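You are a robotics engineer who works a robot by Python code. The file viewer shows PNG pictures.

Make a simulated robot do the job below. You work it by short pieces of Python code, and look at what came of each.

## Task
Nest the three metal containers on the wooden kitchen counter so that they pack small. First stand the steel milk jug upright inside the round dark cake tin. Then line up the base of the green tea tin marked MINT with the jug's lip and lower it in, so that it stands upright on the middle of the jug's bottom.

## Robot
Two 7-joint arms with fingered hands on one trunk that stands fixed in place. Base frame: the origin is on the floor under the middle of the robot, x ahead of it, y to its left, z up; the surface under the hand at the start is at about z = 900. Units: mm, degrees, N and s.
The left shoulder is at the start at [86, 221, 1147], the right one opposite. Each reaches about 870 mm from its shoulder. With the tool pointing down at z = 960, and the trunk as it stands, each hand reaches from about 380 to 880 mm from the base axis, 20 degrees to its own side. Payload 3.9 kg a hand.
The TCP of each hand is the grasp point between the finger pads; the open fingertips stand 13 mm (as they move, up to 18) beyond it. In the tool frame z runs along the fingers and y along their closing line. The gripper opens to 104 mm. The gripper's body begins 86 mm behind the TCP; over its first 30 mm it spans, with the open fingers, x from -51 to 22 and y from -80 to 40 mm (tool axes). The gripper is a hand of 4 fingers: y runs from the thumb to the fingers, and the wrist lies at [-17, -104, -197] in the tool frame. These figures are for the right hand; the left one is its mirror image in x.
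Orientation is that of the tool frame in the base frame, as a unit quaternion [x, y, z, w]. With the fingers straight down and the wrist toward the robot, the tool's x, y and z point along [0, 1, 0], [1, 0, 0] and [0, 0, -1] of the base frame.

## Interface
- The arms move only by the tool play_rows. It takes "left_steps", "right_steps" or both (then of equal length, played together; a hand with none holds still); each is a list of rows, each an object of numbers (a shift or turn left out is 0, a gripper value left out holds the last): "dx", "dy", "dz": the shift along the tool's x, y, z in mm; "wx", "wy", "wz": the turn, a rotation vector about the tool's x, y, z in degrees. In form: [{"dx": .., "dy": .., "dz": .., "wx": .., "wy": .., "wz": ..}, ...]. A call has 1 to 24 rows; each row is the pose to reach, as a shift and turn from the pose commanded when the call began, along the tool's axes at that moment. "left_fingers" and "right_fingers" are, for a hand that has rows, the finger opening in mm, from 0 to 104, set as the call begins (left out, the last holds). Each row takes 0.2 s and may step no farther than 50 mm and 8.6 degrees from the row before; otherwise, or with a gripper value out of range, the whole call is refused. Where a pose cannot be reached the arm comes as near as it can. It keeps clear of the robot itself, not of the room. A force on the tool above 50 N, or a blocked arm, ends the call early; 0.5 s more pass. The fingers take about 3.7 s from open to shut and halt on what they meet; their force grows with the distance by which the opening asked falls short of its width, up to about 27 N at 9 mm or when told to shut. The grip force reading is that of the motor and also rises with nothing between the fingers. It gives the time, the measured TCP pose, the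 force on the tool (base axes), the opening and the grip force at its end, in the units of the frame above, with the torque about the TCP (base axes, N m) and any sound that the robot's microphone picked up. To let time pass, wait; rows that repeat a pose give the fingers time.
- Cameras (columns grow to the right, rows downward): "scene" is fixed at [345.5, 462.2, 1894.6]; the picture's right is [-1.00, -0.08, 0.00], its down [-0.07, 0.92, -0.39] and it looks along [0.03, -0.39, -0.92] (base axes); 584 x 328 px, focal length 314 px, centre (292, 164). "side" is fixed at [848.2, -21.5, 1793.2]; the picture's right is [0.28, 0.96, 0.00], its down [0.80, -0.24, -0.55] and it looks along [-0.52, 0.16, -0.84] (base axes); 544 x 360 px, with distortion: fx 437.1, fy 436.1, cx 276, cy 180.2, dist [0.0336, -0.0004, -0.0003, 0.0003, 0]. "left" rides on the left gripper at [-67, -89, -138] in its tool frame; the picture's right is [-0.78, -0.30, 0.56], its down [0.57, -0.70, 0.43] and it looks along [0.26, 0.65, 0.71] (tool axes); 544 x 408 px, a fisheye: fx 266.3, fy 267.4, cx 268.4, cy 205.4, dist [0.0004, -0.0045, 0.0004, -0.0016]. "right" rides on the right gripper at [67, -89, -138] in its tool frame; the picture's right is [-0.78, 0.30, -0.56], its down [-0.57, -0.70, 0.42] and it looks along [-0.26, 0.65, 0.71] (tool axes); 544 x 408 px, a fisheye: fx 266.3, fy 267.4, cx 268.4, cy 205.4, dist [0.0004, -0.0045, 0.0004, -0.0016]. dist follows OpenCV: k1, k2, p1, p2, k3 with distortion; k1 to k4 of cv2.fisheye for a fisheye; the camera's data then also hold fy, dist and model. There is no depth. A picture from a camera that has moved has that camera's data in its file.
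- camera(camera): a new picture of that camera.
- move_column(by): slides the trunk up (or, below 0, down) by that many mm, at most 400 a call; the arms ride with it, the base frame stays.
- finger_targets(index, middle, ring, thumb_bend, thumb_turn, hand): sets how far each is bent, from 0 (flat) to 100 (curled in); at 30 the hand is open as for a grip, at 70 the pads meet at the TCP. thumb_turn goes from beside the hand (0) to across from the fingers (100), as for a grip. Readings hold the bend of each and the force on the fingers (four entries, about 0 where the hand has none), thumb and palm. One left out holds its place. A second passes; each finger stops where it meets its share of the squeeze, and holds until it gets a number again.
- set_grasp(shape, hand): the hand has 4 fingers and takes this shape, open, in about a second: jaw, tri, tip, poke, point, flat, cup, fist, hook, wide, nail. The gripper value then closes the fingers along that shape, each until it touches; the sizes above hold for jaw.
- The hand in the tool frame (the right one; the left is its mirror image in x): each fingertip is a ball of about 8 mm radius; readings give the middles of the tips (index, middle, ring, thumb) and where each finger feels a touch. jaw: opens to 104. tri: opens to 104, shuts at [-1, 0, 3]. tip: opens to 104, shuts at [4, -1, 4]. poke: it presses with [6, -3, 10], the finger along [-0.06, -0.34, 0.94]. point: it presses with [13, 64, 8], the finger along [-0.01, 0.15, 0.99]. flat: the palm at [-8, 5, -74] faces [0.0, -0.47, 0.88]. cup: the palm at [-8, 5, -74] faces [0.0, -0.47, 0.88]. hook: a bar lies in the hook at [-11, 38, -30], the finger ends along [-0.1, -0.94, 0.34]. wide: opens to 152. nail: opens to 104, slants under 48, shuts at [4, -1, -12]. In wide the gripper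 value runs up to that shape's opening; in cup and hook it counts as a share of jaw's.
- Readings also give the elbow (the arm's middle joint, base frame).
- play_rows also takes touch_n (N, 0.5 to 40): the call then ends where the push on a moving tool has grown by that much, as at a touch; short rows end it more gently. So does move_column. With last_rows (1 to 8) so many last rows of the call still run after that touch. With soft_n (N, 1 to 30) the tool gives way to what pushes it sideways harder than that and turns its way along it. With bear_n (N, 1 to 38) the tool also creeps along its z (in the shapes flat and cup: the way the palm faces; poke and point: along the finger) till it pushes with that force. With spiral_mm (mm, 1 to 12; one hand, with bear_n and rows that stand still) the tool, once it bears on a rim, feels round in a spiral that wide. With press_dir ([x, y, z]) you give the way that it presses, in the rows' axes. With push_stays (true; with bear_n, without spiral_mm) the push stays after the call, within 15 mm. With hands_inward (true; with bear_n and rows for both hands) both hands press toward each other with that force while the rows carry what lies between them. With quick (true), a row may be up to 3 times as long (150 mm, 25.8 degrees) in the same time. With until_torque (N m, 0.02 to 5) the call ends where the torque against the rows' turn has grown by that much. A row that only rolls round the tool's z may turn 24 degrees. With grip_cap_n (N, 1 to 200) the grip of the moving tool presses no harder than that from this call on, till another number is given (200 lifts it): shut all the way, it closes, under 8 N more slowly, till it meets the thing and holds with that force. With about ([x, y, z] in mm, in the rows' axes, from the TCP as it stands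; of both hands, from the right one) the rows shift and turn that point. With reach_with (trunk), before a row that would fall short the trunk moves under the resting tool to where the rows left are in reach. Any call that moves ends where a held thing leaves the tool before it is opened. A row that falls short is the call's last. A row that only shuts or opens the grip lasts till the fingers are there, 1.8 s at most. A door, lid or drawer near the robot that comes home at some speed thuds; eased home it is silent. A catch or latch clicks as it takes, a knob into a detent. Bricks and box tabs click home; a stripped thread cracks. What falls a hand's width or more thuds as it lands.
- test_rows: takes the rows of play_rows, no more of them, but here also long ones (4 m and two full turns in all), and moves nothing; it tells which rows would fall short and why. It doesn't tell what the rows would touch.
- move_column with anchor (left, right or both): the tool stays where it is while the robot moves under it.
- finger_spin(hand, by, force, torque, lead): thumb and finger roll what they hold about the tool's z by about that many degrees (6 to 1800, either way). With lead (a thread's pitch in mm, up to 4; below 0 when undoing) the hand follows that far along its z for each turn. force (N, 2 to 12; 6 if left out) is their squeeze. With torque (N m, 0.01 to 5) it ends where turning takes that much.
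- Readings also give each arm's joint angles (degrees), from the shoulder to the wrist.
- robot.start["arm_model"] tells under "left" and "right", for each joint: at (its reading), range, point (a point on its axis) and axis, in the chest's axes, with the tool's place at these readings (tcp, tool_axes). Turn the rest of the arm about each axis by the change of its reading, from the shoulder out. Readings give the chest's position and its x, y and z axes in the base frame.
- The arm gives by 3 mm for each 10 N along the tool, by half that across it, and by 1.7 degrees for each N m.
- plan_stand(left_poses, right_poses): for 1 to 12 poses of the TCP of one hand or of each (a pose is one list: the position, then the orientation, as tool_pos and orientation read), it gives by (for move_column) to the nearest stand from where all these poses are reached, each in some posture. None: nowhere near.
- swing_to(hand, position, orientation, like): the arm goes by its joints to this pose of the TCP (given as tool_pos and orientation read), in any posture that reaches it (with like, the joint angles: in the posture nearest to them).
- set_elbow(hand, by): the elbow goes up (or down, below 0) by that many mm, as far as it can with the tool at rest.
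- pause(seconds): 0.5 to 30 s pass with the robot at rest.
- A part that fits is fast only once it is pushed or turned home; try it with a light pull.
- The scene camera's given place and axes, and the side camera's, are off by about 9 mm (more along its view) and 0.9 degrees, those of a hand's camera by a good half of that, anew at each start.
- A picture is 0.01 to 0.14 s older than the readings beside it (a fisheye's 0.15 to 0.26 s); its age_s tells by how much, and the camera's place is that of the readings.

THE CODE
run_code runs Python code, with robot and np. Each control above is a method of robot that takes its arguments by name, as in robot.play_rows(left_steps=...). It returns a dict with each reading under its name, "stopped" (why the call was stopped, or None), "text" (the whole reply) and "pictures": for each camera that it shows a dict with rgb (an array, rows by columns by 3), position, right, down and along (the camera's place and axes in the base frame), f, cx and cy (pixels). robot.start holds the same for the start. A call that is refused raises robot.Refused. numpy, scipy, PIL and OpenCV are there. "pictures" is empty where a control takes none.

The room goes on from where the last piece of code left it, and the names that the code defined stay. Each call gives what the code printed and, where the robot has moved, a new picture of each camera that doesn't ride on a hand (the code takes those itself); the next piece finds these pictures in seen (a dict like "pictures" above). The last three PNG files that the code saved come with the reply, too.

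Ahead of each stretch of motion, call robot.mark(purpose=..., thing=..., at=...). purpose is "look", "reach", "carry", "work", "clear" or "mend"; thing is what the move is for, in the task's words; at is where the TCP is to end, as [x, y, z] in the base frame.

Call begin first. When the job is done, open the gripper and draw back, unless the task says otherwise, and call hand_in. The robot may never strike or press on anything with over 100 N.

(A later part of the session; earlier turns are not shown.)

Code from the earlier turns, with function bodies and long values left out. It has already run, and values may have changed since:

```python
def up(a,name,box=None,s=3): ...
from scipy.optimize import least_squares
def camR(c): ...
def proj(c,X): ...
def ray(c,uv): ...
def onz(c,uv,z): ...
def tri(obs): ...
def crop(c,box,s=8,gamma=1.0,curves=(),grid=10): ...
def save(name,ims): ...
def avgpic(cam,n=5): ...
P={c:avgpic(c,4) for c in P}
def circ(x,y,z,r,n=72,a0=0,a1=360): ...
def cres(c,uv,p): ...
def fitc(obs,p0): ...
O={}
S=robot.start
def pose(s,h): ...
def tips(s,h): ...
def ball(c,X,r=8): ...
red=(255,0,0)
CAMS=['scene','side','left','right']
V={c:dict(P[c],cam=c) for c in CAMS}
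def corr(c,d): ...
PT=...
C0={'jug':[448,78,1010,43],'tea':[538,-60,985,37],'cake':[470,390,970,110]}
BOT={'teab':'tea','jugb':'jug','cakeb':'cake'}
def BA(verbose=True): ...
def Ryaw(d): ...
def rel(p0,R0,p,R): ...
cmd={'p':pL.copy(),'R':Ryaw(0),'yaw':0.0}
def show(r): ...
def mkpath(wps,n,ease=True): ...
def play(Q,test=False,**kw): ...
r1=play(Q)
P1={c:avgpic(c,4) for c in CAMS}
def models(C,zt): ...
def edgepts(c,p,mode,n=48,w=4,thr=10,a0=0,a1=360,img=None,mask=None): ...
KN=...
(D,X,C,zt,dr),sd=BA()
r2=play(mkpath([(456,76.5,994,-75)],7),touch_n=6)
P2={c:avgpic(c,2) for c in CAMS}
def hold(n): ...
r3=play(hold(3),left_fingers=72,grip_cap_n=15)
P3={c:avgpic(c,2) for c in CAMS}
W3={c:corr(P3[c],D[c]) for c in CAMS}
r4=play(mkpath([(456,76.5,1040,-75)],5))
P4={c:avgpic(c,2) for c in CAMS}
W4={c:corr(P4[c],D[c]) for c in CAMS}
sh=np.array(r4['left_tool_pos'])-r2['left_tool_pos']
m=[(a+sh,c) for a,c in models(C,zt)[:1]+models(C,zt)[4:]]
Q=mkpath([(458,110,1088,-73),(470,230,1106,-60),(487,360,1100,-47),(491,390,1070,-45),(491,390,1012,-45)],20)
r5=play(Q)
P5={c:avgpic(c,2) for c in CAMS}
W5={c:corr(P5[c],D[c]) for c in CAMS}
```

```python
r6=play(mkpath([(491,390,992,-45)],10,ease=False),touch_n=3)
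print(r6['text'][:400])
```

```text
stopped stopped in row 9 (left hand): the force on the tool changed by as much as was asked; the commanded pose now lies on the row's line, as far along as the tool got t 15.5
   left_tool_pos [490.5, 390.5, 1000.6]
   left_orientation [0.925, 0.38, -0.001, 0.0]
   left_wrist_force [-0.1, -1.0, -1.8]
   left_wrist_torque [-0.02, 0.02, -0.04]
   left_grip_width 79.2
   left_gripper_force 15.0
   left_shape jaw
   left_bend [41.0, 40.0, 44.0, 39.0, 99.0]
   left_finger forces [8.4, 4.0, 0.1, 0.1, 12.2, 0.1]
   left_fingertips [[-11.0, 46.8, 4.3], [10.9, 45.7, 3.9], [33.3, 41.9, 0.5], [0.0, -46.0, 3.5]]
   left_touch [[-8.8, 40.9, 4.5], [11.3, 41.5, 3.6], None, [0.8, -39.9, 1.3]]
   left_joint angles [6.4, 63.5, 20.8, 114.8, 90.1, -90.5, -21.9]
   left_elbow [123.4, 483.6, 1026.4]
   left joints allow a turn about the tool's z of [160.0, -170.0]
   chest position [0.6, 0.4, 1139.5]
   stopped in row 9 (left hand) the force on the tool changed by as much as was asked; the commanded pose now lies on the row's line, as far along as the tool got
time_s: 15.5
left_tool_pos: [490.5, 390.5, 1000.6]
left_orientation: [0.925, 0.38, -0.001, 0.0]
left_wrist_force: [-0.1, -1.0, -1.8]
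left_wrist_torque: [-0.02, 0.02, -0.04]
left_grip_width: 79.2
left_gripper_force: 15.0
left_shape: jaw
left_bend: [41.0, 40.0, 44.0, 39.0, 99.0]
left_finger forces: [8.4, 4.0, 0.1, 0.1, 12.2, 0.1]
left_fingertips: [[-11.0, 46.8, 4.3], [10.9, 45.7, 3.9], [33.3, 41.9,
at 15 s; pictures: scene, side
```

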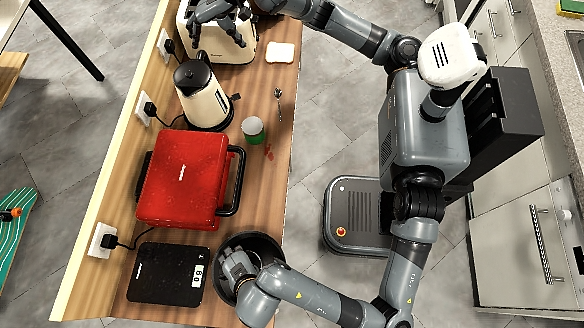

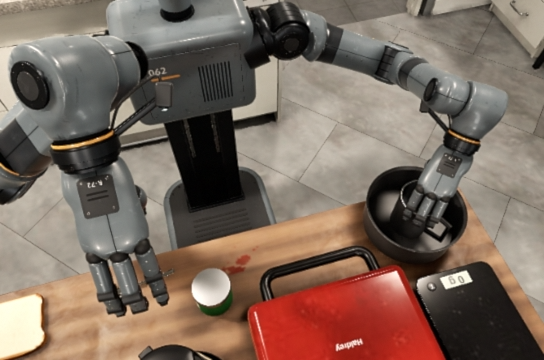

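```python
p=cmd['p']
r7=play([[p[0],p[1],p[2]-2,-45]]*3)
robot.mark(purpose='clear',thing='steel milk jug',at=[491,390,1055])
if r7['left_mean force'][2]>-1.0:
    r8=play(hold(2),left_fingers=104)
P8={c:avgpic(c,3) for c in CAMS}; W8={c:corr(P8[c],D[c]) for c in CAMS}
m=[(circ(491,390,1012,41),red)]
save('a.png',[crop(W8['left'],(150,120,420,400),4,0.6,m,grid=20),crop(W8['side'],(370,140,470,260),6,0.6,m)])
```

```text
stopped None t 16.1
   left_tool_pos [490.3, 390.5, 1000.1]
   left_orientation [0.925, 0.38, -0.001, 0.0]
   left_wrist_force [-1.1, -0.4, 1.3]
   left_mean force [-0.88, -0.02, 1.77]
   left_wrist_torque [-0.05, -0.06, 0.01]
   left_grip_width 79.4
   left_gripper_force 15.3
   left_shape jaw
   left_bend [41.0, 40.0, 44.0, 39.0, 99.0]
   left_finger forces [8.1, 3.8, 0.0, 0.0, 12.5, 0.1]
   left_fingertips [[-11.0, 46.8, 4.3], [10.9, 45.7, 3.9], [33.3, 41.9, 0.5], [0.0, -46.0, 3.5]]
   left_touch [[-9.3, 40.8, 4.0], [11.1, 40.2, 4.3], None, [0.9, -40.0, 2.0]]
   left_joint angles [6.3, 63.4, 20.9, 114.9, 90.0, -90.4, -22.1]
   left_elbow [123.4, 483.6, 1026.4]
   left joints allow a turn about the tool's z of [160.0, -170.0]
   chest position [0.3, 0.3, 1139.5]
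stopped None t 18.6
   left_tool_pos [490.4, 390.6, 1000.9]
   left_orientation [0.925, 0.38, -0.001, 0.0]
   left_wrist_force [0.4, 0.7, 0.1]
   left_mean force [-0.17, 0.08, -0.39]
   left_wrist_torque [-0.02, 0.02, -0.01]
   left_grip_width 95.4
   left_gripper_force 0.1
   left_shape jaw
   left_bend [31.0, 30.0, 30.0, 35.0, 98.0]
   left_finger forces [0.1, 0.1, 0.0, 0.1, 0.0, 0.0]
   left_fingertips [[-11.9, 59.4, 3.2], [10.6, 58.6, 3.8], [35.9, 60.3, 1.2], [0.1, -60.9, 0.5]]
   left_joint angles [6.4, 63.6, 20.9, 114.9, 90.0, -90.6, -21.9]
   left_elbow [119.1, 486.2, 1026.0]
   left joints allow a turn about the tool's z of [160.0, -170.0]
   chest position [0.6, 0.4, 1139.5]
at 19 s; pictures: scene, side, a.png
```

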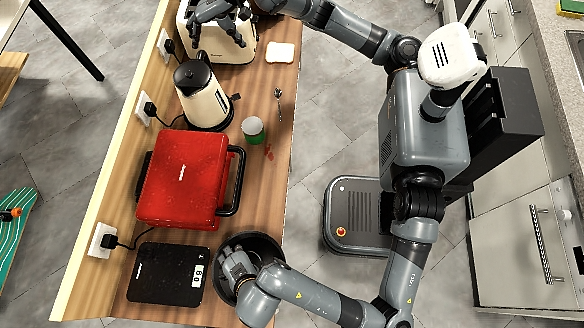

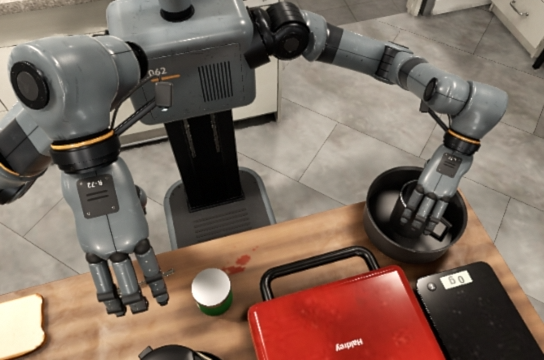

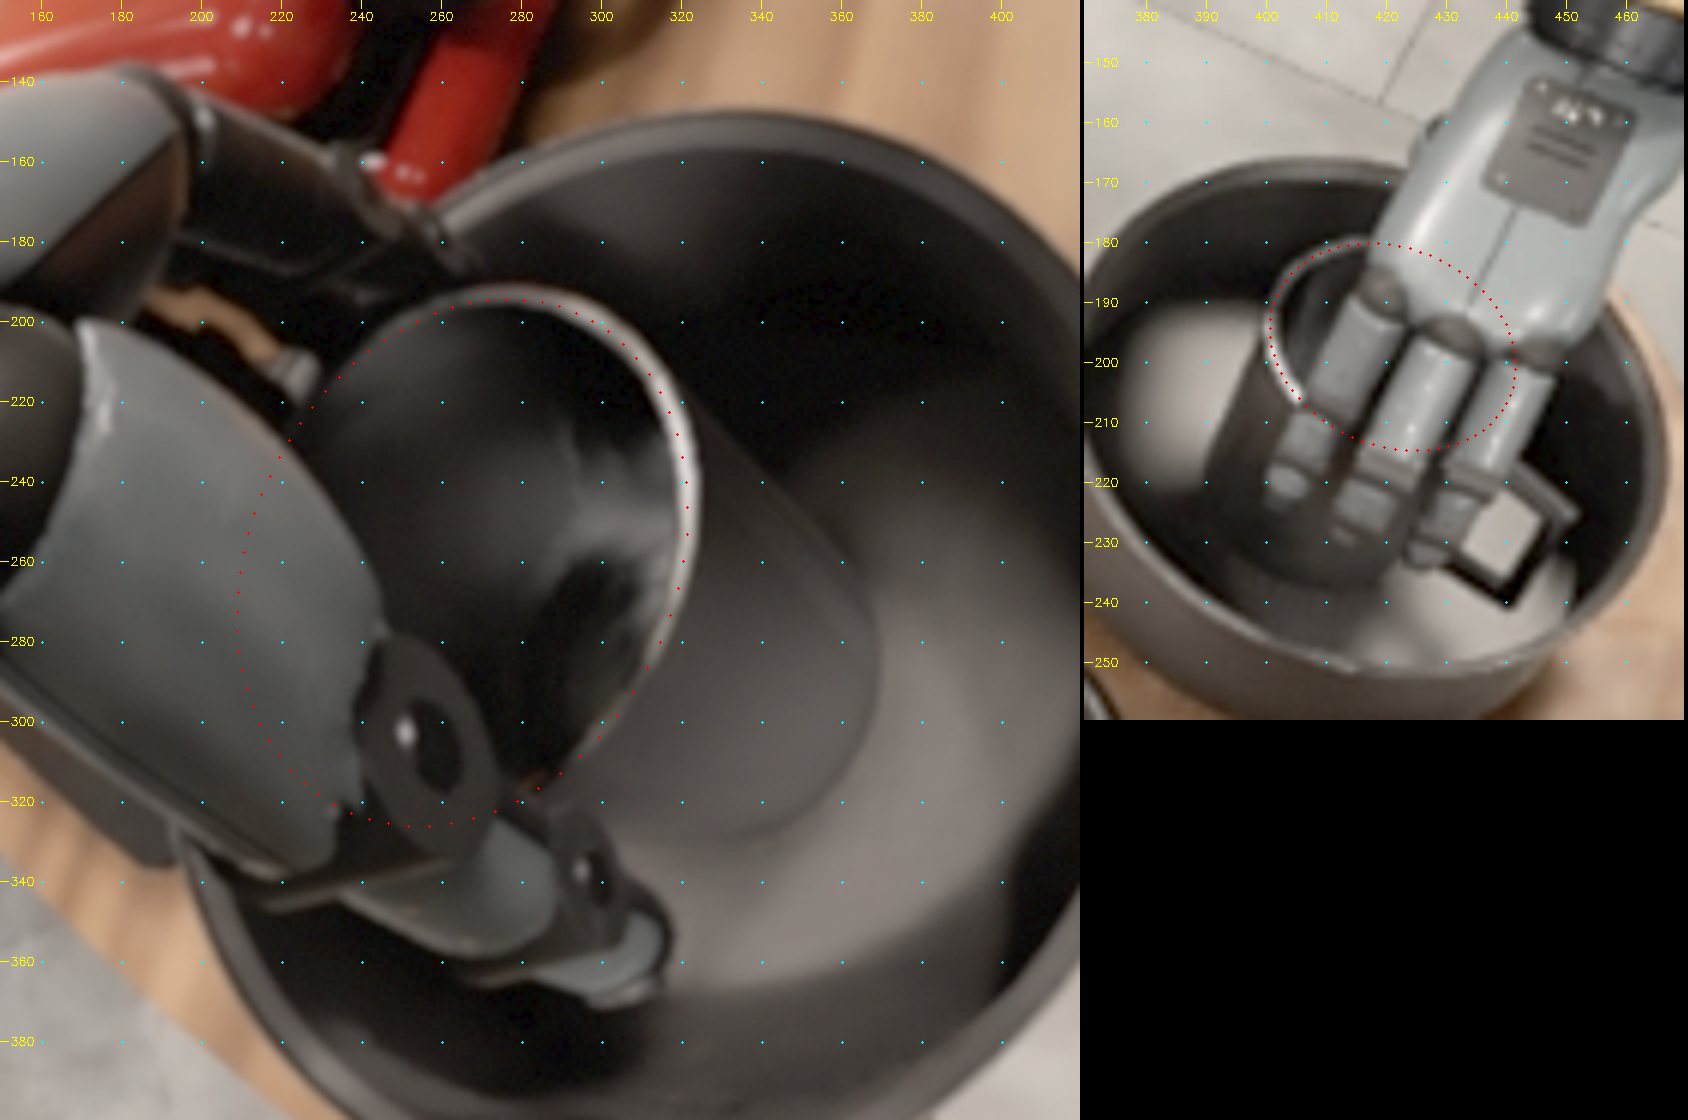

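```python
robot.mark(purpose='reach',thing='green tea tin marked MINT',at=[541,-63,972])
p=cmd['p']
Q=mkpath([(p[0],p[1],1040,-45),(495,330,1068,-45),(520,120,1075,-45),(536,-20,1055,-45),(541.5,-63,1015,-45)],21); print(Q)
r9=play(Q)
P9={c:avgpic(c,4) for c in CAMS}; W9={c:corr(P9[c],D[c]) for c in CAMS}
m=[(circ(491,390,1012,41),red)]+models(C,zt)[1:4]
save('a.png',[crop(W9['left'],(200,150,420,390),5,0.6,m,grid=20)])
save('b.png',[crop(W9['side'],(370,160,470,260),8,0.6,m),crop(W9['scene'],(200,220,300,320),8,0.6,m)])
T9=tips(r9,'left')
save('c.png',[crop(W9['side'],(160,230,270,330),7,0.6,m+[(ball(W9['side'],T9),red)]),crop(W9['right'],(60,240,190,370),6,0.6,m+[(ball(W9['right'],T9),red)])])
```

```text
[[ 490.5   390.5  1009.99  -45.  ]
 [ 490.5   390.5  1024.82  -45.  ]
 [ 490.5   390.5  1039.37  -45.  ]
 [ 491.13  381.36 1051.75  -45.  ]
 [ 493.02  355.02 1063.04  -45.  ]
 [ 495.43  325.17 1068.36  -45.  ]
 [ 498.28  296.44 1070.27  -45.  ]
 [ 501.84  265.   1071.92  -45.  ]
 [ 505.96  231.52 1073.23  -45.  ]
 [ 510.41  196.82 1074.19  -45.  ]
 [ 514.89  161.81 1074.76  -45.  ]
 [ 519.13  127.42 1074.99  -45.  ]
 [ 523.01   93.73 1074.24  -45.  ]
 [ 526.74   60.58 1071.33  -45.  ]
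 [ 530.17   30.03 1066.84  -45.  ]
 [ 533.19    3.58 1061.41  -45.  ]
 [ 535.75  -17.95 1055.63  -45.  ]
 [ 537.82  -34.65 1046.71  -45.  ]
 [ 539.44  -47.38 1034.25  -45.  ]
 [ 540.66  -56.7  1023.02  -45.  ]
 [ 541.5   -63.   1015.    -45.  ]]
stopped None t 23.2
   left_tool_pos [542.3, -64.1, 1014.0]
   left_orientation [0.925, 0.38, -0.002, -0.001]
   left_wrist_force [-0.3, 1.0, -0.1]
   left_wrist_torque [0.0, 0.0, -0.03]
   left_grip_width 101.6
   left_gripper_force 0.1
   left_shape jaw
   left_bend [31.0, 30.0, 30.0, 34.0, 98.0]
   left_finger forces [0.0, 0.1, 0.0, 0.0, 0.0, 0.0]
   left_fingertips [[-11.9, 59.4, 3.2], [10.6, 58.6, 3.8], [35.9, 60.3, 1.2], [0.2, -60.3, 1.2]]
   left_joint angles [63.4, 34.8, -47.3, 112.6, 57.4, -81.7, 33.6]
   left_elbow [351.9, 313.1, 1066.7]
   left joints allow a turn about the tool's z of [130.0, -150.0]
   chest position [0.7, -0.0, 1139.5]
at 23 s; pictures: scene, side, a.png, b.png, c.png
```

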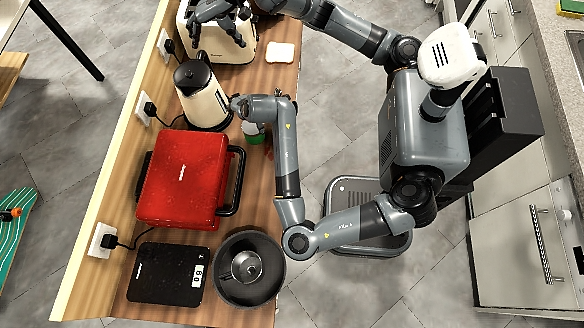

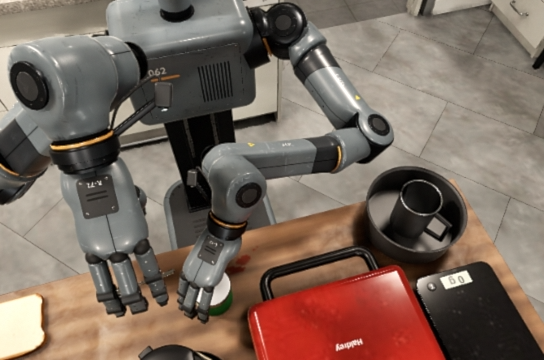

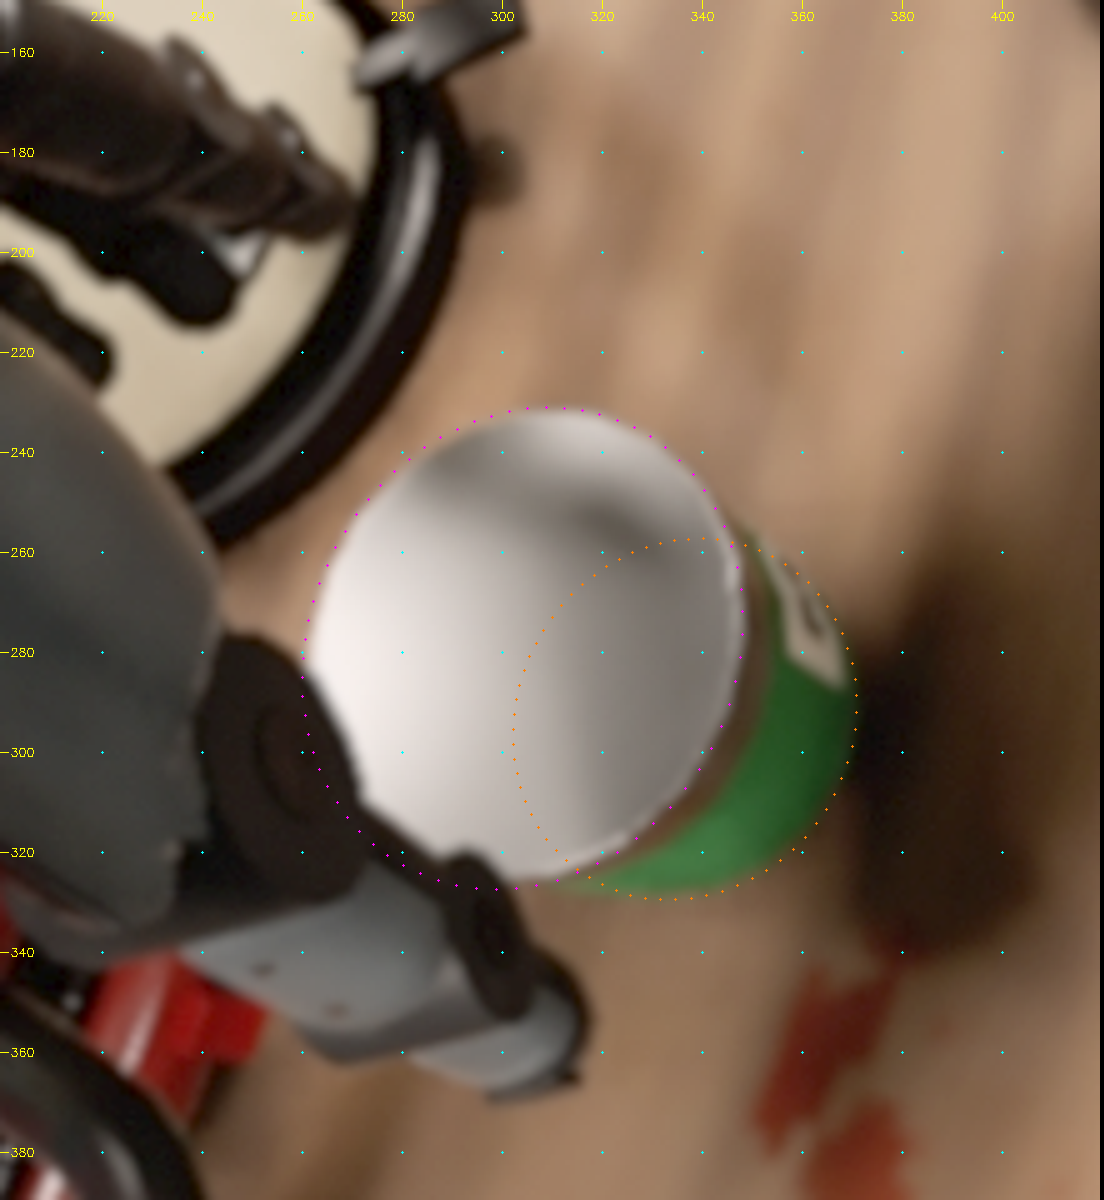

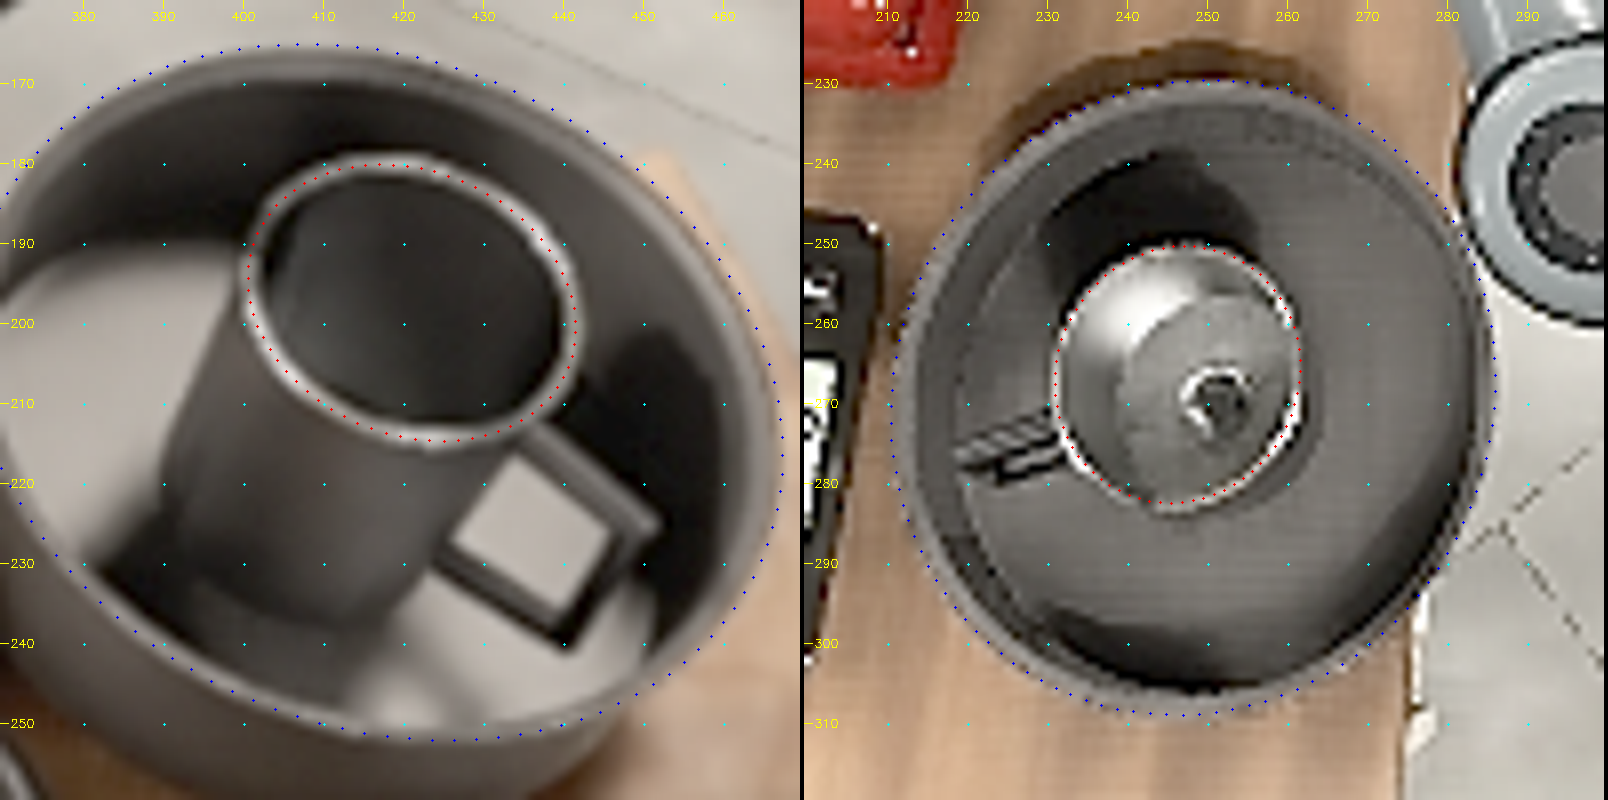

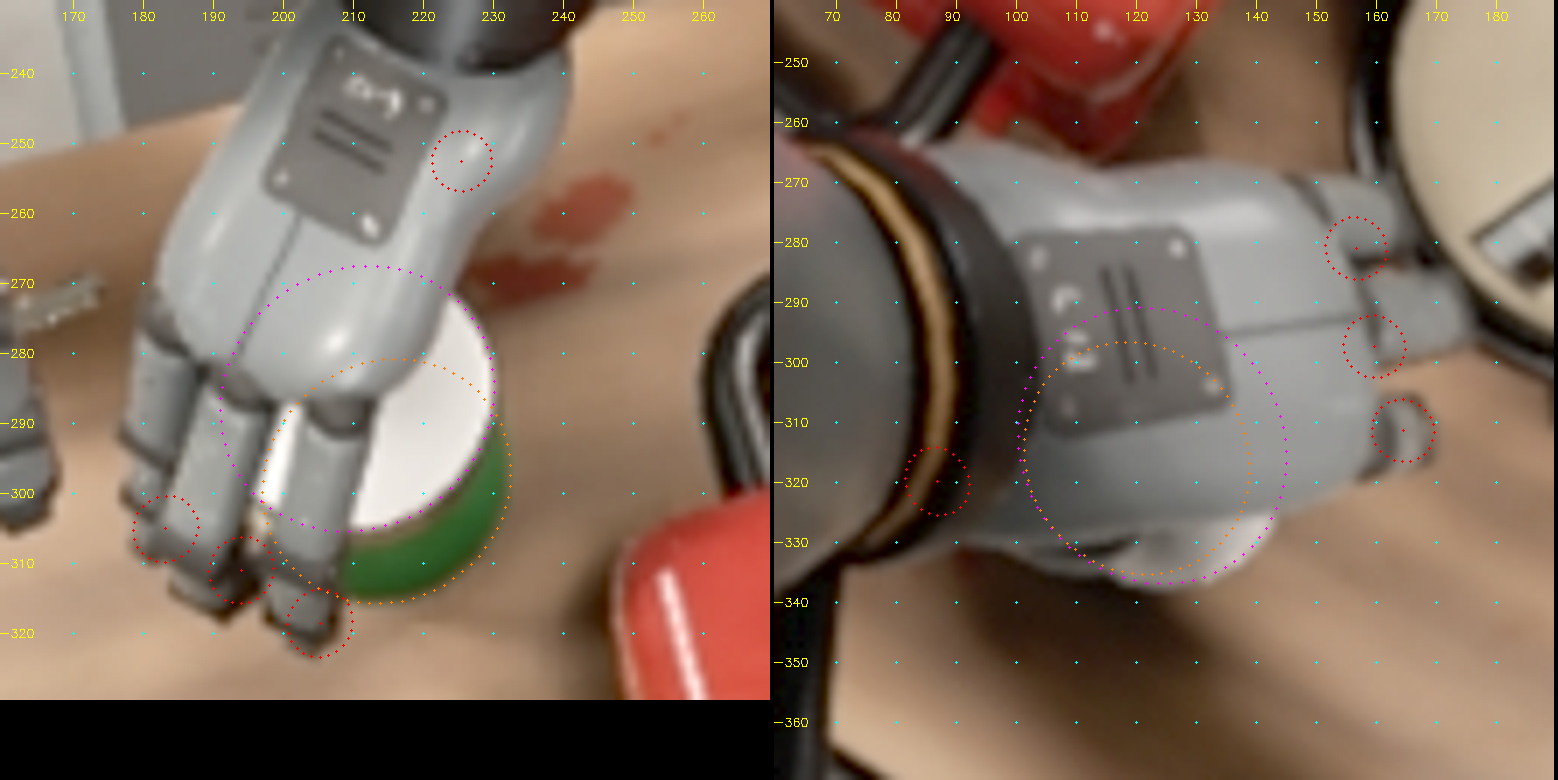

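```python
for n,Pn in(('2',P2),('8',P8),('9',P9)):
    V['left'+n]=dict(Pn['left'],cam='left')
V['side9']=dict(P9['side'],cam='side'); V['scene9']=dict(P9['scene'],cam='scene')
W={k:corr(v,D[v['cam']]) for k,v in V.items()}
O['jug']['left2']=edgepts(W['left2'],C['jug'],'ridge',48,6,8,mask=lambda a:a[0]>262 and a[1]<275)
pj2=np.array([491,390,1012,40.8]); C0['jug2']=list(pj2)
O['jug2']={'left8':edgepts(W['left8'],pj2,'ridge',48,6,8,mask=lambda a:a[0]>255 and a[1]<305),'side9':edgepts(W['side9'],pj2,'ridge',24,3,8),'scene9':edgepts(W['scene9'],pj2,'ridge',24,2,15)}
O['tea']['left9']=edgepts(W['left9'],C['tea'],'fall',40,4,4,mask=lambda a:not(a[0]<302 and a[1]>276))
O['tea']['left1']=O['tea']['left1'][2:]
O['cake']['left8']=edgepts(W['left8'],np.array([491,390,972,104]),'rise',40,6,5,mask=lambda a:a[0]>300 or a[1]>345)
O['cake']['side9']=edgepts(W['side9'],np.array([491,390,974,104.5]),'rise',40,3,10,mask=lambda a:a[1]<200 or a[0]>455)
del O['cake']['left']
print({k:{c:len(v) for c,v in O[k].items()} for k in O})
def BA2(verbose=True):
    names=list(PT); cn=list(C0); bn=[b for b in BOT]; lv=[k for k in V if V[k]['cam']=='left']
    x0=np.concatenate([D[c] for c in CAMS]+[X[n] for n in names]+[C0[k] for k in cn]+[[900.],np.zeros(len(bn)),np.zeros(3*len(lv))])
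    def un(x):
        D={c:x[6*i:6*i+6] for i,c in enumerate(CAMS)}; o=24
        X={n:x[o+3*i:o+3*i+3] for i,n in enumerate(names)}; o+=3*len(names)
        C={n:x[o+4*i:o+4*i+4] for i,n in enumerate(cn)}; o+=4*len(cn)
        return D,X,C,x[o],dict(zip(bn,x[o+1:o+1+len(bn)])),dict(zip(lv,x[o+1+len(bn):].reshape(-1,3)))
    def f(x,show=False):
        D,X,C,zt,dr,off=un(x); W={k:corr(v,D[v['cam']]) for k,v in V.items()}; r={}
        for k in lv: W[k]['position']=W[k]['position']+off[k]; r['off',k]=off[k]/0.8
        for c in CAMS:
            s=1 if c in('scene','side') else .6
            r['prior',c]=D[c]/(s*np.array([.6,.6,.6,5,5,10]))
        for n in names:
            for c,u in PT[n].items(): r[n,c]=(proj(W[c],X[n])[0]-u)/0.6
        for i,(c,Xk,u,s) in enumerate(KN): r['kn%d'%i,c]=(proj(W[c],Xk)[0]-u)/s
        for k in cn:
            for c,u in O[k].items(): r[k,c]=cres(W[c],np.array(u),C[k])/0.6
        for b in bn:
            p=C[BOT[b]].copy(); p[2]=zt; p[3]+=dr[b]; r[b,'dr']=np.array([(dr[b]+0.5)/2])
            for c,u in O[b].items(): r[b,c]=cres(W[c],np.array(u),p)/0.8
        r['zt','']=np.array([(zt-900)/5,(X['stain'][2]-zt)/0.5,(C['jug'][3]-C['jug2'][3])/0.05,(C['jug2'][2]-C['jug'][2]-4.5)/1])
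        if show:
            for k,v in r.items():
                if np.abs(v).max()>1.8: print(k,v.round(1))
        return np.concatenate(list(r.values()))
    r=least_squares(f,x0,loss='soft_l1',f_scale=2); f(r.x,verbose)
    sd=np.sqrt(np.diag(np.linalg.inv(r.jac.T@r.jac)))
    return un(r.x),un(sd)
(D,X,C,zt,dr,off),sd=BA2()
print(D,C,zt,dr,off,sd[2],sep='\n')
```

```text
{'jug': {'side': 18, 'right': 13, 'left': 11, 'left1': 23, 'scene': 10, 'left2': 16}, 'tea': {'side': 20, 'right': 20, 'left': 7, 'scene': 12, 'left1': 4, 'left9': 27}, 'cake': {'side': 8, 'scene': 7, 'left8': 19, 'side9': 25}, 'teab': {'left1': 4}, 'jugb': {'side': 3, 'right': 3, 'left1': 3}, 'cakeb': {'side': 4}, 'jug2': {'left8': 18, 'side9': 24, 'scene9': 21}}
('prior', 'left') [ 0.1  2.   1.1 -0.1 -0.3  1.6]
('tea', 'left9') [ 0.6  0.7  1.8  0.4  0.2 -0.2  0.4 -0.4  0.1 -0.6 -0.1 -0.5 -0.1 -0.8  0.   0.   1.   0.6  1.2  0.3  1.  -0.3 -4.  -0.2  0.1 -0.3  0.1]
('cake', 'side9') [ 4.1 -0.2 -0.5 -0.1 -0.6  0.1  0.1 -0.1 -0.1  0.1  0.2  0.2  0.2  0.   0.2  0.2  0.   0.   0.3  0.  -0.2 -0.2 -0.  -0.2 -1.1]
{'scene': array([ 0.17,  0.89,  0.07, -3.69, -4.95,  5.76]), 'side': array([ 0.47, -0.17,  0.39, -6.39,  1.34,  9.68]), 'left': array([ 0.02,  0.73,  0.39, -0.3 , -0.84,  9.89]), 'right': array([ 0.35,  0.12,  0.22, -2.13,  0.9 ,  0.06])}
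{'jug': array([ 455.14,   76.05, 1008.29,   40.96]), 'tea': array([541.4 , -62.86, 973.12,  36.77]), 'cake': array([490.48, 390.18, 973.53, 104.47]), 'jug2': array([ 490.68,  389.8 , 1012.65,   40.96])}
901.2722033431871
{'teab': np.float64(0.7686580202750575), 'jugb': np.float64(-0.6309081820804804), 'cakeb': np.float64(-2.8715347133395395)}
{'left': array([ 0.42,  0.05, -0.65]), 'left1': array([0.06, 0.17, 0.44]), 'left2': array([-0.66, -0.51,  0.23]), 'left8': array([ 0.25,  0.25, -0.87]), 'left9': array([-0.14,  0.49,  0.72])}
{'jug': array([0.62, 0.59, 1.28, 0.13]), 'tea': array([0.73, 0.7 , 1.39, 0.16]), 'cake': array([0.83, 0.84, 1.5 , 0.33]), 'jug2': array([0.79, 0.8 , 1.33, 0.13])}
at 23 s; pictures: none, as the robot has not moved
```

```python
r10=play(mkpath([(541,-62.3,971.5,-45)],6),left_fingers=94)
P10={c:avgpic(c,3) for c in ['left','side']}; W10={c:corr(P10[c],D[c]) for c in P10}
save('a.png',[crop(W10['left'],(180,140,400,380),5,0.6,models(C,zt)[1:4],grid=20)])
```

```text
stopped None t 24.8
   left_tool_pos [541.6, -61.7, 969.9]
   left_orientation [0.925, 0.38, -0.001, 0.0]
   left_wrist_force [-1.0, 0.4, -0.2]
   left_wrist_torque [0.01, 0.05, -0.01]
   left_grip_width 93.5
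   left_gripper_force 0.0
   left_shape jaw
   left_bend [33.0, 34.0, 34.0, 34.0, 98.0]
   left_finger forces [0.0, 0.0, 0.0, 0.0, 0.0, 0.0]
   left_fingertips [[-12.1, 53.9, 4.2], [11.0, 55.4, 3.8], [33.4, 54.7, 1.1], [0.0, -56.4, 2.4]]
   left_joint angles [58.9, 35.0, -50.5, 113.1, 52.8, -77.8, 33.4]
   left_elbow [339.8, 324.5, 1046.8]
   left joints allow a turn about the tool's z of [140.0, -150.0]
   chest position [0.7, 0.2, 1139.5]
at 25 s; pictures: scene, side, a.png
```

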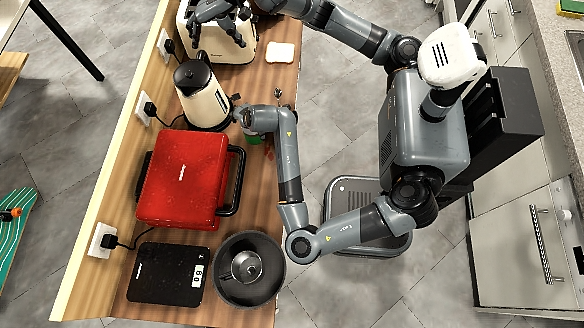

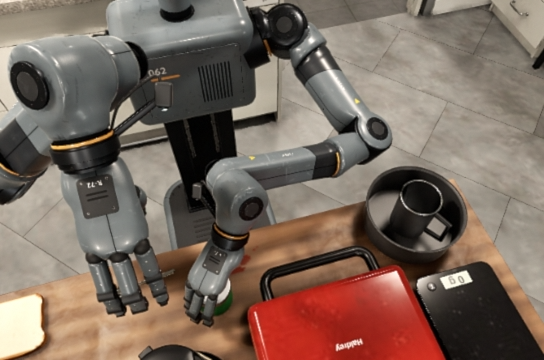

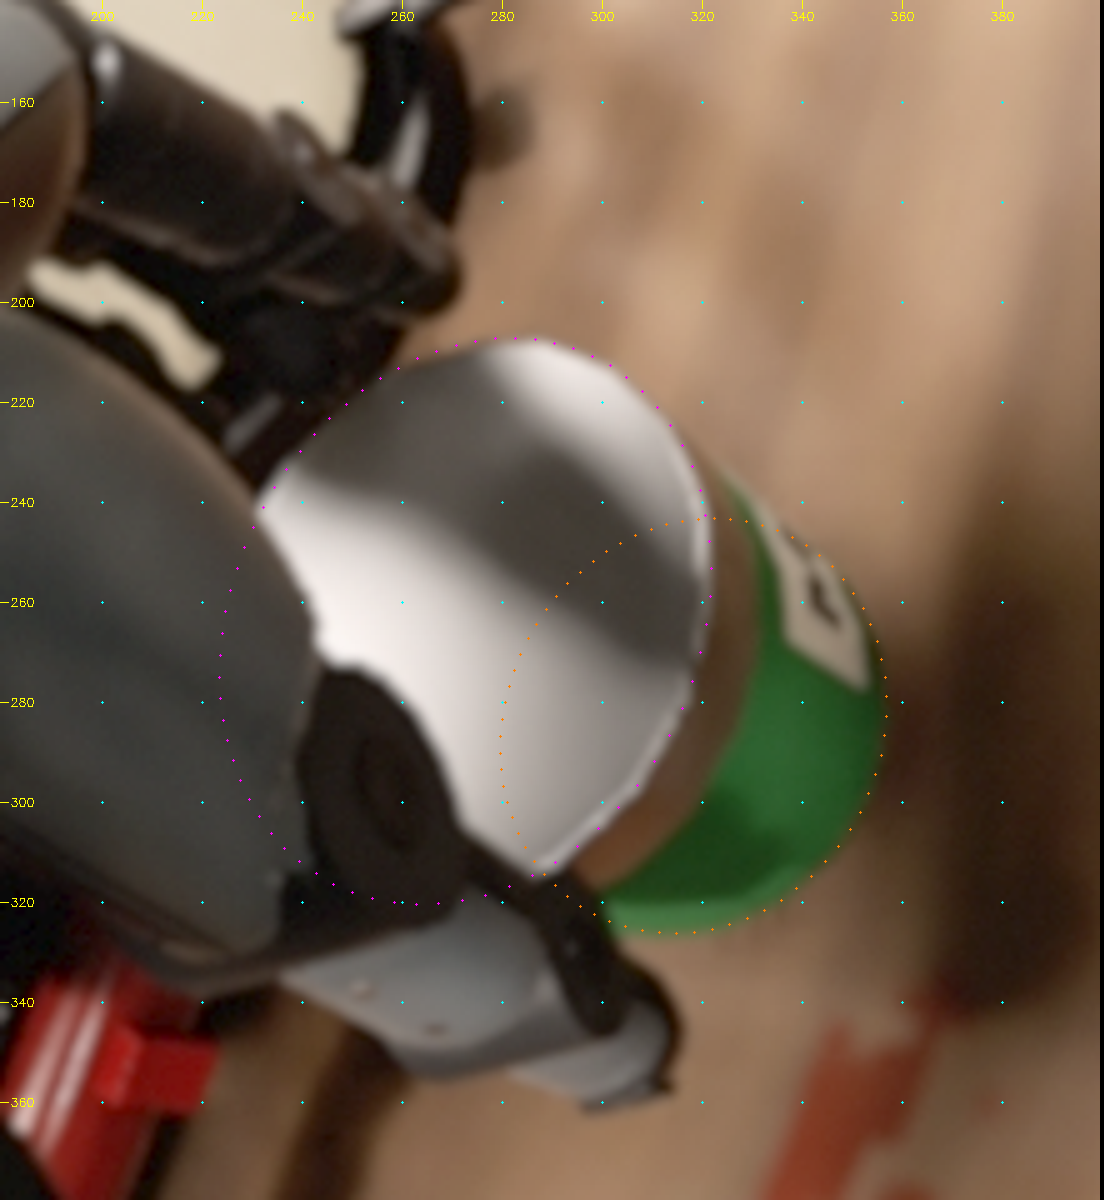

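```python
def camtool(Pn,r):
    p,R=pose(r,'left'); c=Pn['left']; return (np.array(c['position'])-p)@R, camR(c)@R
CT=[camtool(a,b) for a,b in((P,S),(P1,r1),(P2,r2),(P3,r3),(P4,r4),(P5,r5),(P8,r8),(P9,r9),(P10,r10))]
print(np.array([a for a,b in CT]))
Rm=np.mean([b for a,b in CT],0); print(Rm)
CT0=dict(P10['left']); CT0['position']=np.array([-67,-89,-138.]); CT0['right'],CT0['down'],CT0['along']=Rm
def toolcam(pic):
    c=corr(CT0,D['left']); c['rgb']=pic['rgb']; return c
def fit_r(c,uv,r,p0):
    q=least_squares(lambda p:cres(c,uv,np.r_[p,r]),p0,loss='soft_l1',f_scale=0.4); return q.x,q.fun.std()
print('jug in tool P2',fit_r(toolcam(P2['left']),O['jug']['left2'],40.96,[0,0,-13]))
print('jug in tool P8',fit_r(toolcam(P8['left']),O['jug2']['left8'],40.96,[0,0,-13]))
c=toolcam(P10['left'])
e10=edgepts(W10['left'],C['tea'],'fall',60,4,4,mask=lambda a:not(a[0]<290 and a[1]>238))
for r in(36.5,36.77,37): print('tea in tool',r,fit_r(c,e10,r,[0,0,-3]),fit_r(toolcam(P9['left']),O['tea']['left9'],r,[0,0,40]))
```

```text
[[ -67.1   -90.4  -139.7 ]
 [ -68.15  -89.61 -137.5 ]
 [ -66.89  -90.29 -139.7 ]
 [ -66.89  -90.29 -139.7 ]
 [ -68.12  -88.3  -138.94]
 [ -67.88  -89.73 -138.91]
 [ -67.52  -88.24 -137.71]
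 [ -66.97  -89.03 -138.  ]
 [ -68.58  -88.31 -138.91]]
[[-0.78 -0.3   0.56]
 [ 0.57 -0.7   0.42]
 [ 0.27  0.65  0.71]]
jug in tool P2 (array([ 0.14,  1.9 , -9.98]), np.float64(0.2664749323825713))
jug in tool P8 (array([ -0.29,   0.02, -13.36]), np.float64(0.19072486768007532))
tea in tool 36.5 (array([-0.01, -1.65, -4.48]), np.float64(1.0358781274916518)) (array([-0.54, -1.28, 40.46]), np.float64(0.6062861448248438))
tea in tool 36.77 (array([ 0.47, -1.05, -3.55]), np.float64(1.0358781208086085)) (array([-0.07, -0.68, 41.73]), np.float64(0.6062861975029562))
tea in tool 37 (array([ 0.88, -0.55, -2.75]), np.float64(1.035878164450311)) (array([ 0.34, -0.17, 42.82]), np.float64(0.6062862438671979))
at 25 s; pictures: none, as the robot has not moved
```

```python
q=[540.7,-62,973.3,-45]
r11=play([q]*4,left_fingers=62,grip_cap_n=12)
P11={c:avgpic(c,3) for c in ['left','side']}; W11={c:corr(P11[c],D[c]) for c in P11}
save('a.png',[crop(W11['left'],(180,140,400,380),5,0.6,models(C,zt)[1:4],grid=20)])
```

```text
stopped None t 26.1
   left_tool_pos [541.7, -63.2, 971.5]
   left_orientation [0.925, 0.38, -0.001, 0.0]
   left_wrist_force [-0.7, 0.9, -0.4]
   left_mean force [0.17, 0.25, 0.02]
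   left_wrist_torque [-0.04, -0.01, -0.02]
   left_grip_width 64.7
   left_gripper_force 11.4
   left_shape jaw
   left_bend [44.0, 44.0, 47.0, 47.0, 100.0]
   left_finger forces [5.9, 3.8, 0.0, 0.0, 9.9, 0.1]
   left_fingertips [[-11.8, 42.8, 4.5], [10.8, 42.1, 3.7], [33.2, 37.3, 1.2], [0.6, -39.1, 3.3]]
   left_touch [[-9.2, 37.3, 3.4], [10.2, 36.3, 3.9], None, [0.4, -33.8, 3.0]]
   left_joint angles [59.0, 35.0, -50.4, 113.3, 52.9, -78.0, 33.5]
   left_elbow [339.8, 324.5, 1046.8]
   left joints allow a turn about the tool's z of [140.0, -150.0]
   chest position [0.6, 0.3, 1139.5]
at 26 s; pictures: scene, side, a.png
```

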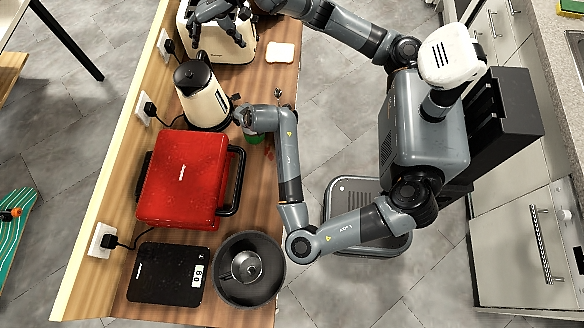

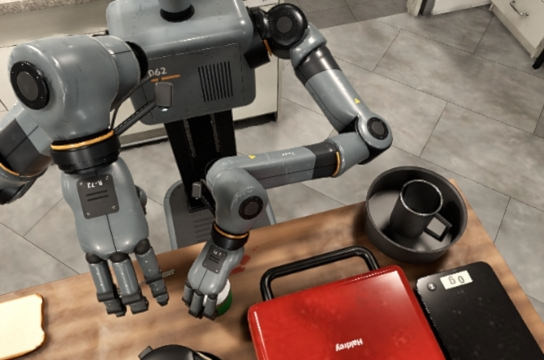

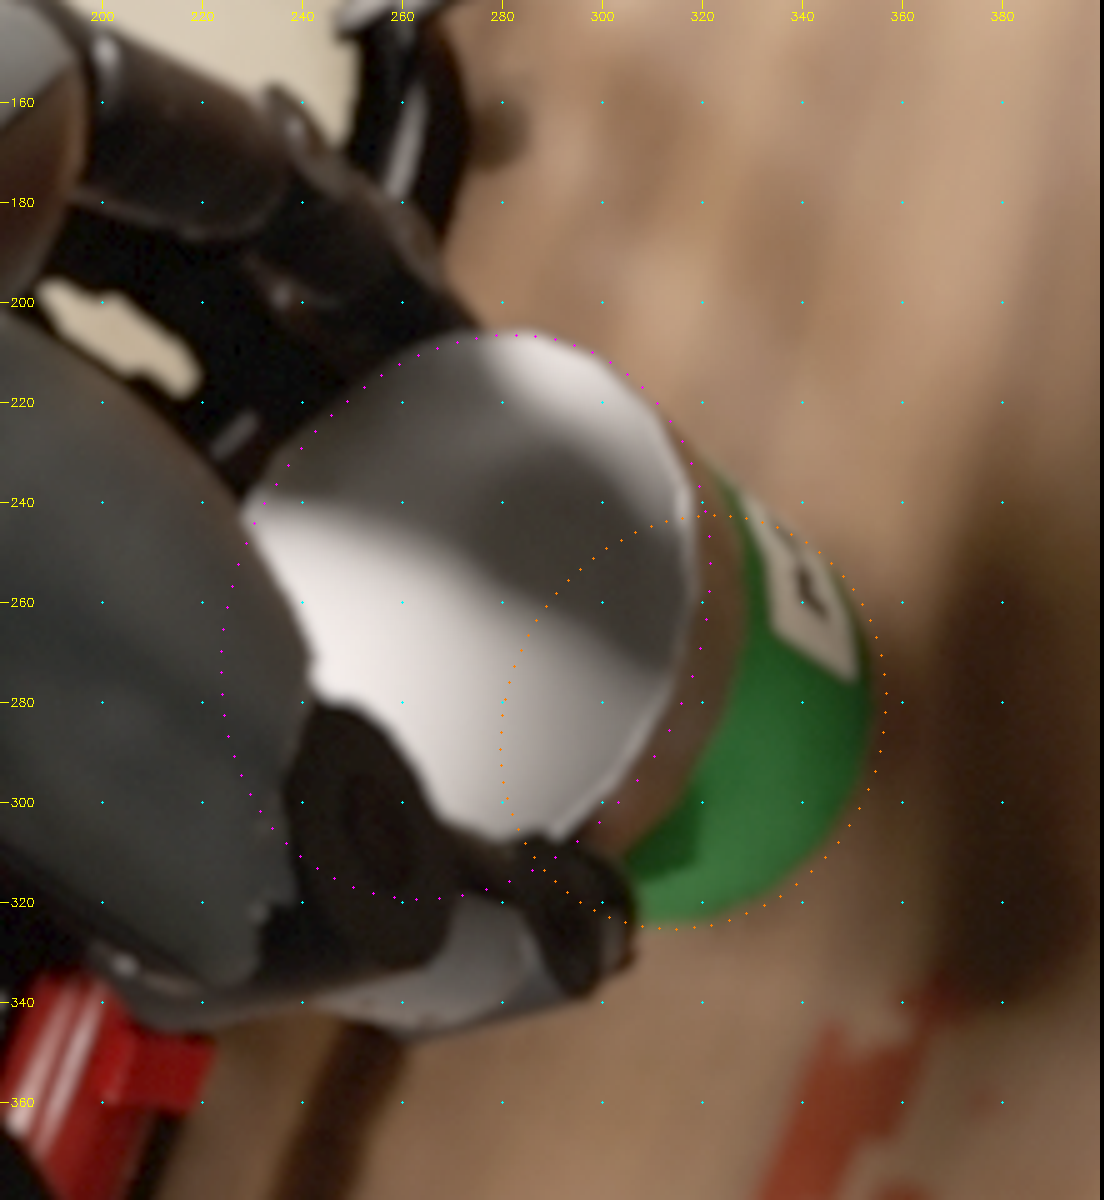

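```python
robot.mark(purpose='carry',thing='green tea tin marked MINT',at=[490,390,1025])
r12=play(mkpath([(538,-62,1012,-45)],5))
P12={c:avgpic(c,3) for c in ['left','side']}
def tinfit(pic,p0=(0,1,-2),show_=None):
    c=toolcam(pic); p=np.array(p0,float)
    for i in range(2):
        e=edgepts(c,np.r_[p,36.77],'fall',72,5-2*i,4,mask=lambda a:not(a[0]<292 and a[1]>236))
        p,s=fit_r(c,e,36.77,p)
    a=pic['rgb'].astype(float); g=(a[...,1]-(a[...,0]+a[...,2])/2)
    b=p+[0,0,71]
    for i in range(2):
        eb=edgepts(c,np.r_[b,36],'fall',72,5-2*i,1.5,img=g,mask=lambda a:a[0]>309 and a[1]>279)
        q=least_squares(lambda u:cres(c,eb,np.r_[u,b[2],36]),b[:2],loss='soft_l1',f_scale=0.4); b[:2]=q.x
    print('top',p,len(e),round(s,2),'bottom',b,len(eb),q.fun.std().round(2))
    return c,p,b
ims=[]
for Pn in(P10,P11,P12):
    c,p,b=tinfit(Pn['left']); ims.append(crop(c,(210,180,380,350),5,0.6,[(circ(*p,36.77),red),(circ(*b,36),(255,255,0))],grid=20))
save('a.png',ims[1:])
```

```text
stopped None t 27.5
   left_tool_pos [539.9, -62.4, 1011.5]
   left_orientation [0.925, 0.38, -0.001, 0.0]
   left_wrist_force [0.2, -0.6, -1.6]
   left_wrist_torque [0.0, -0.01, 0.01]
   left_grip_width 64.0
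   left_gripper_force 6.6
   left_shape jaw
   left_bend [44.0, 44.0, 48.0, 47.0, 99.0]
   left_finger forces [3.9, 3.0, 0.0, 0.0, 6.8, 0.0]
   left_fingertips [[-10.9, 41.6, 3.8], [10.8, 42.1, 3.7], [33.2, 37.3, 1.2], [0.1, -40.6, 3.5]]
   left_touch [[-8.7, 35.7, 4.2], [10.1, 36.1, 4.1], None, [-0.1, -33.5, 3.3]]
   left_joint angles [62.5, 35.0, -47.1, 113.6, 56.9, -81.8, 33.8]
   left_elbow [345.9, 317.9, 1063.7]
   left joints allow a turn about the tool's z of [130.0, -150.0]
   chest position [0.8, 0.2, 1139.5]
top [ 0.48 -1.04 -3.38] 36 0.59 bottom [ 0.52 -0.15 67.62] 20 0.29
top [ 1.4   1.22 -3.29] 38 0.49 bottom [ 1.51  2.15 67.71] 18 0.33
top [ 1.9   3.18 -1.29] 32 0.4 bottom [ 0.73  2.38 69.71] 19 0.3
at 28 s; pictures: scene, side, a.png
```

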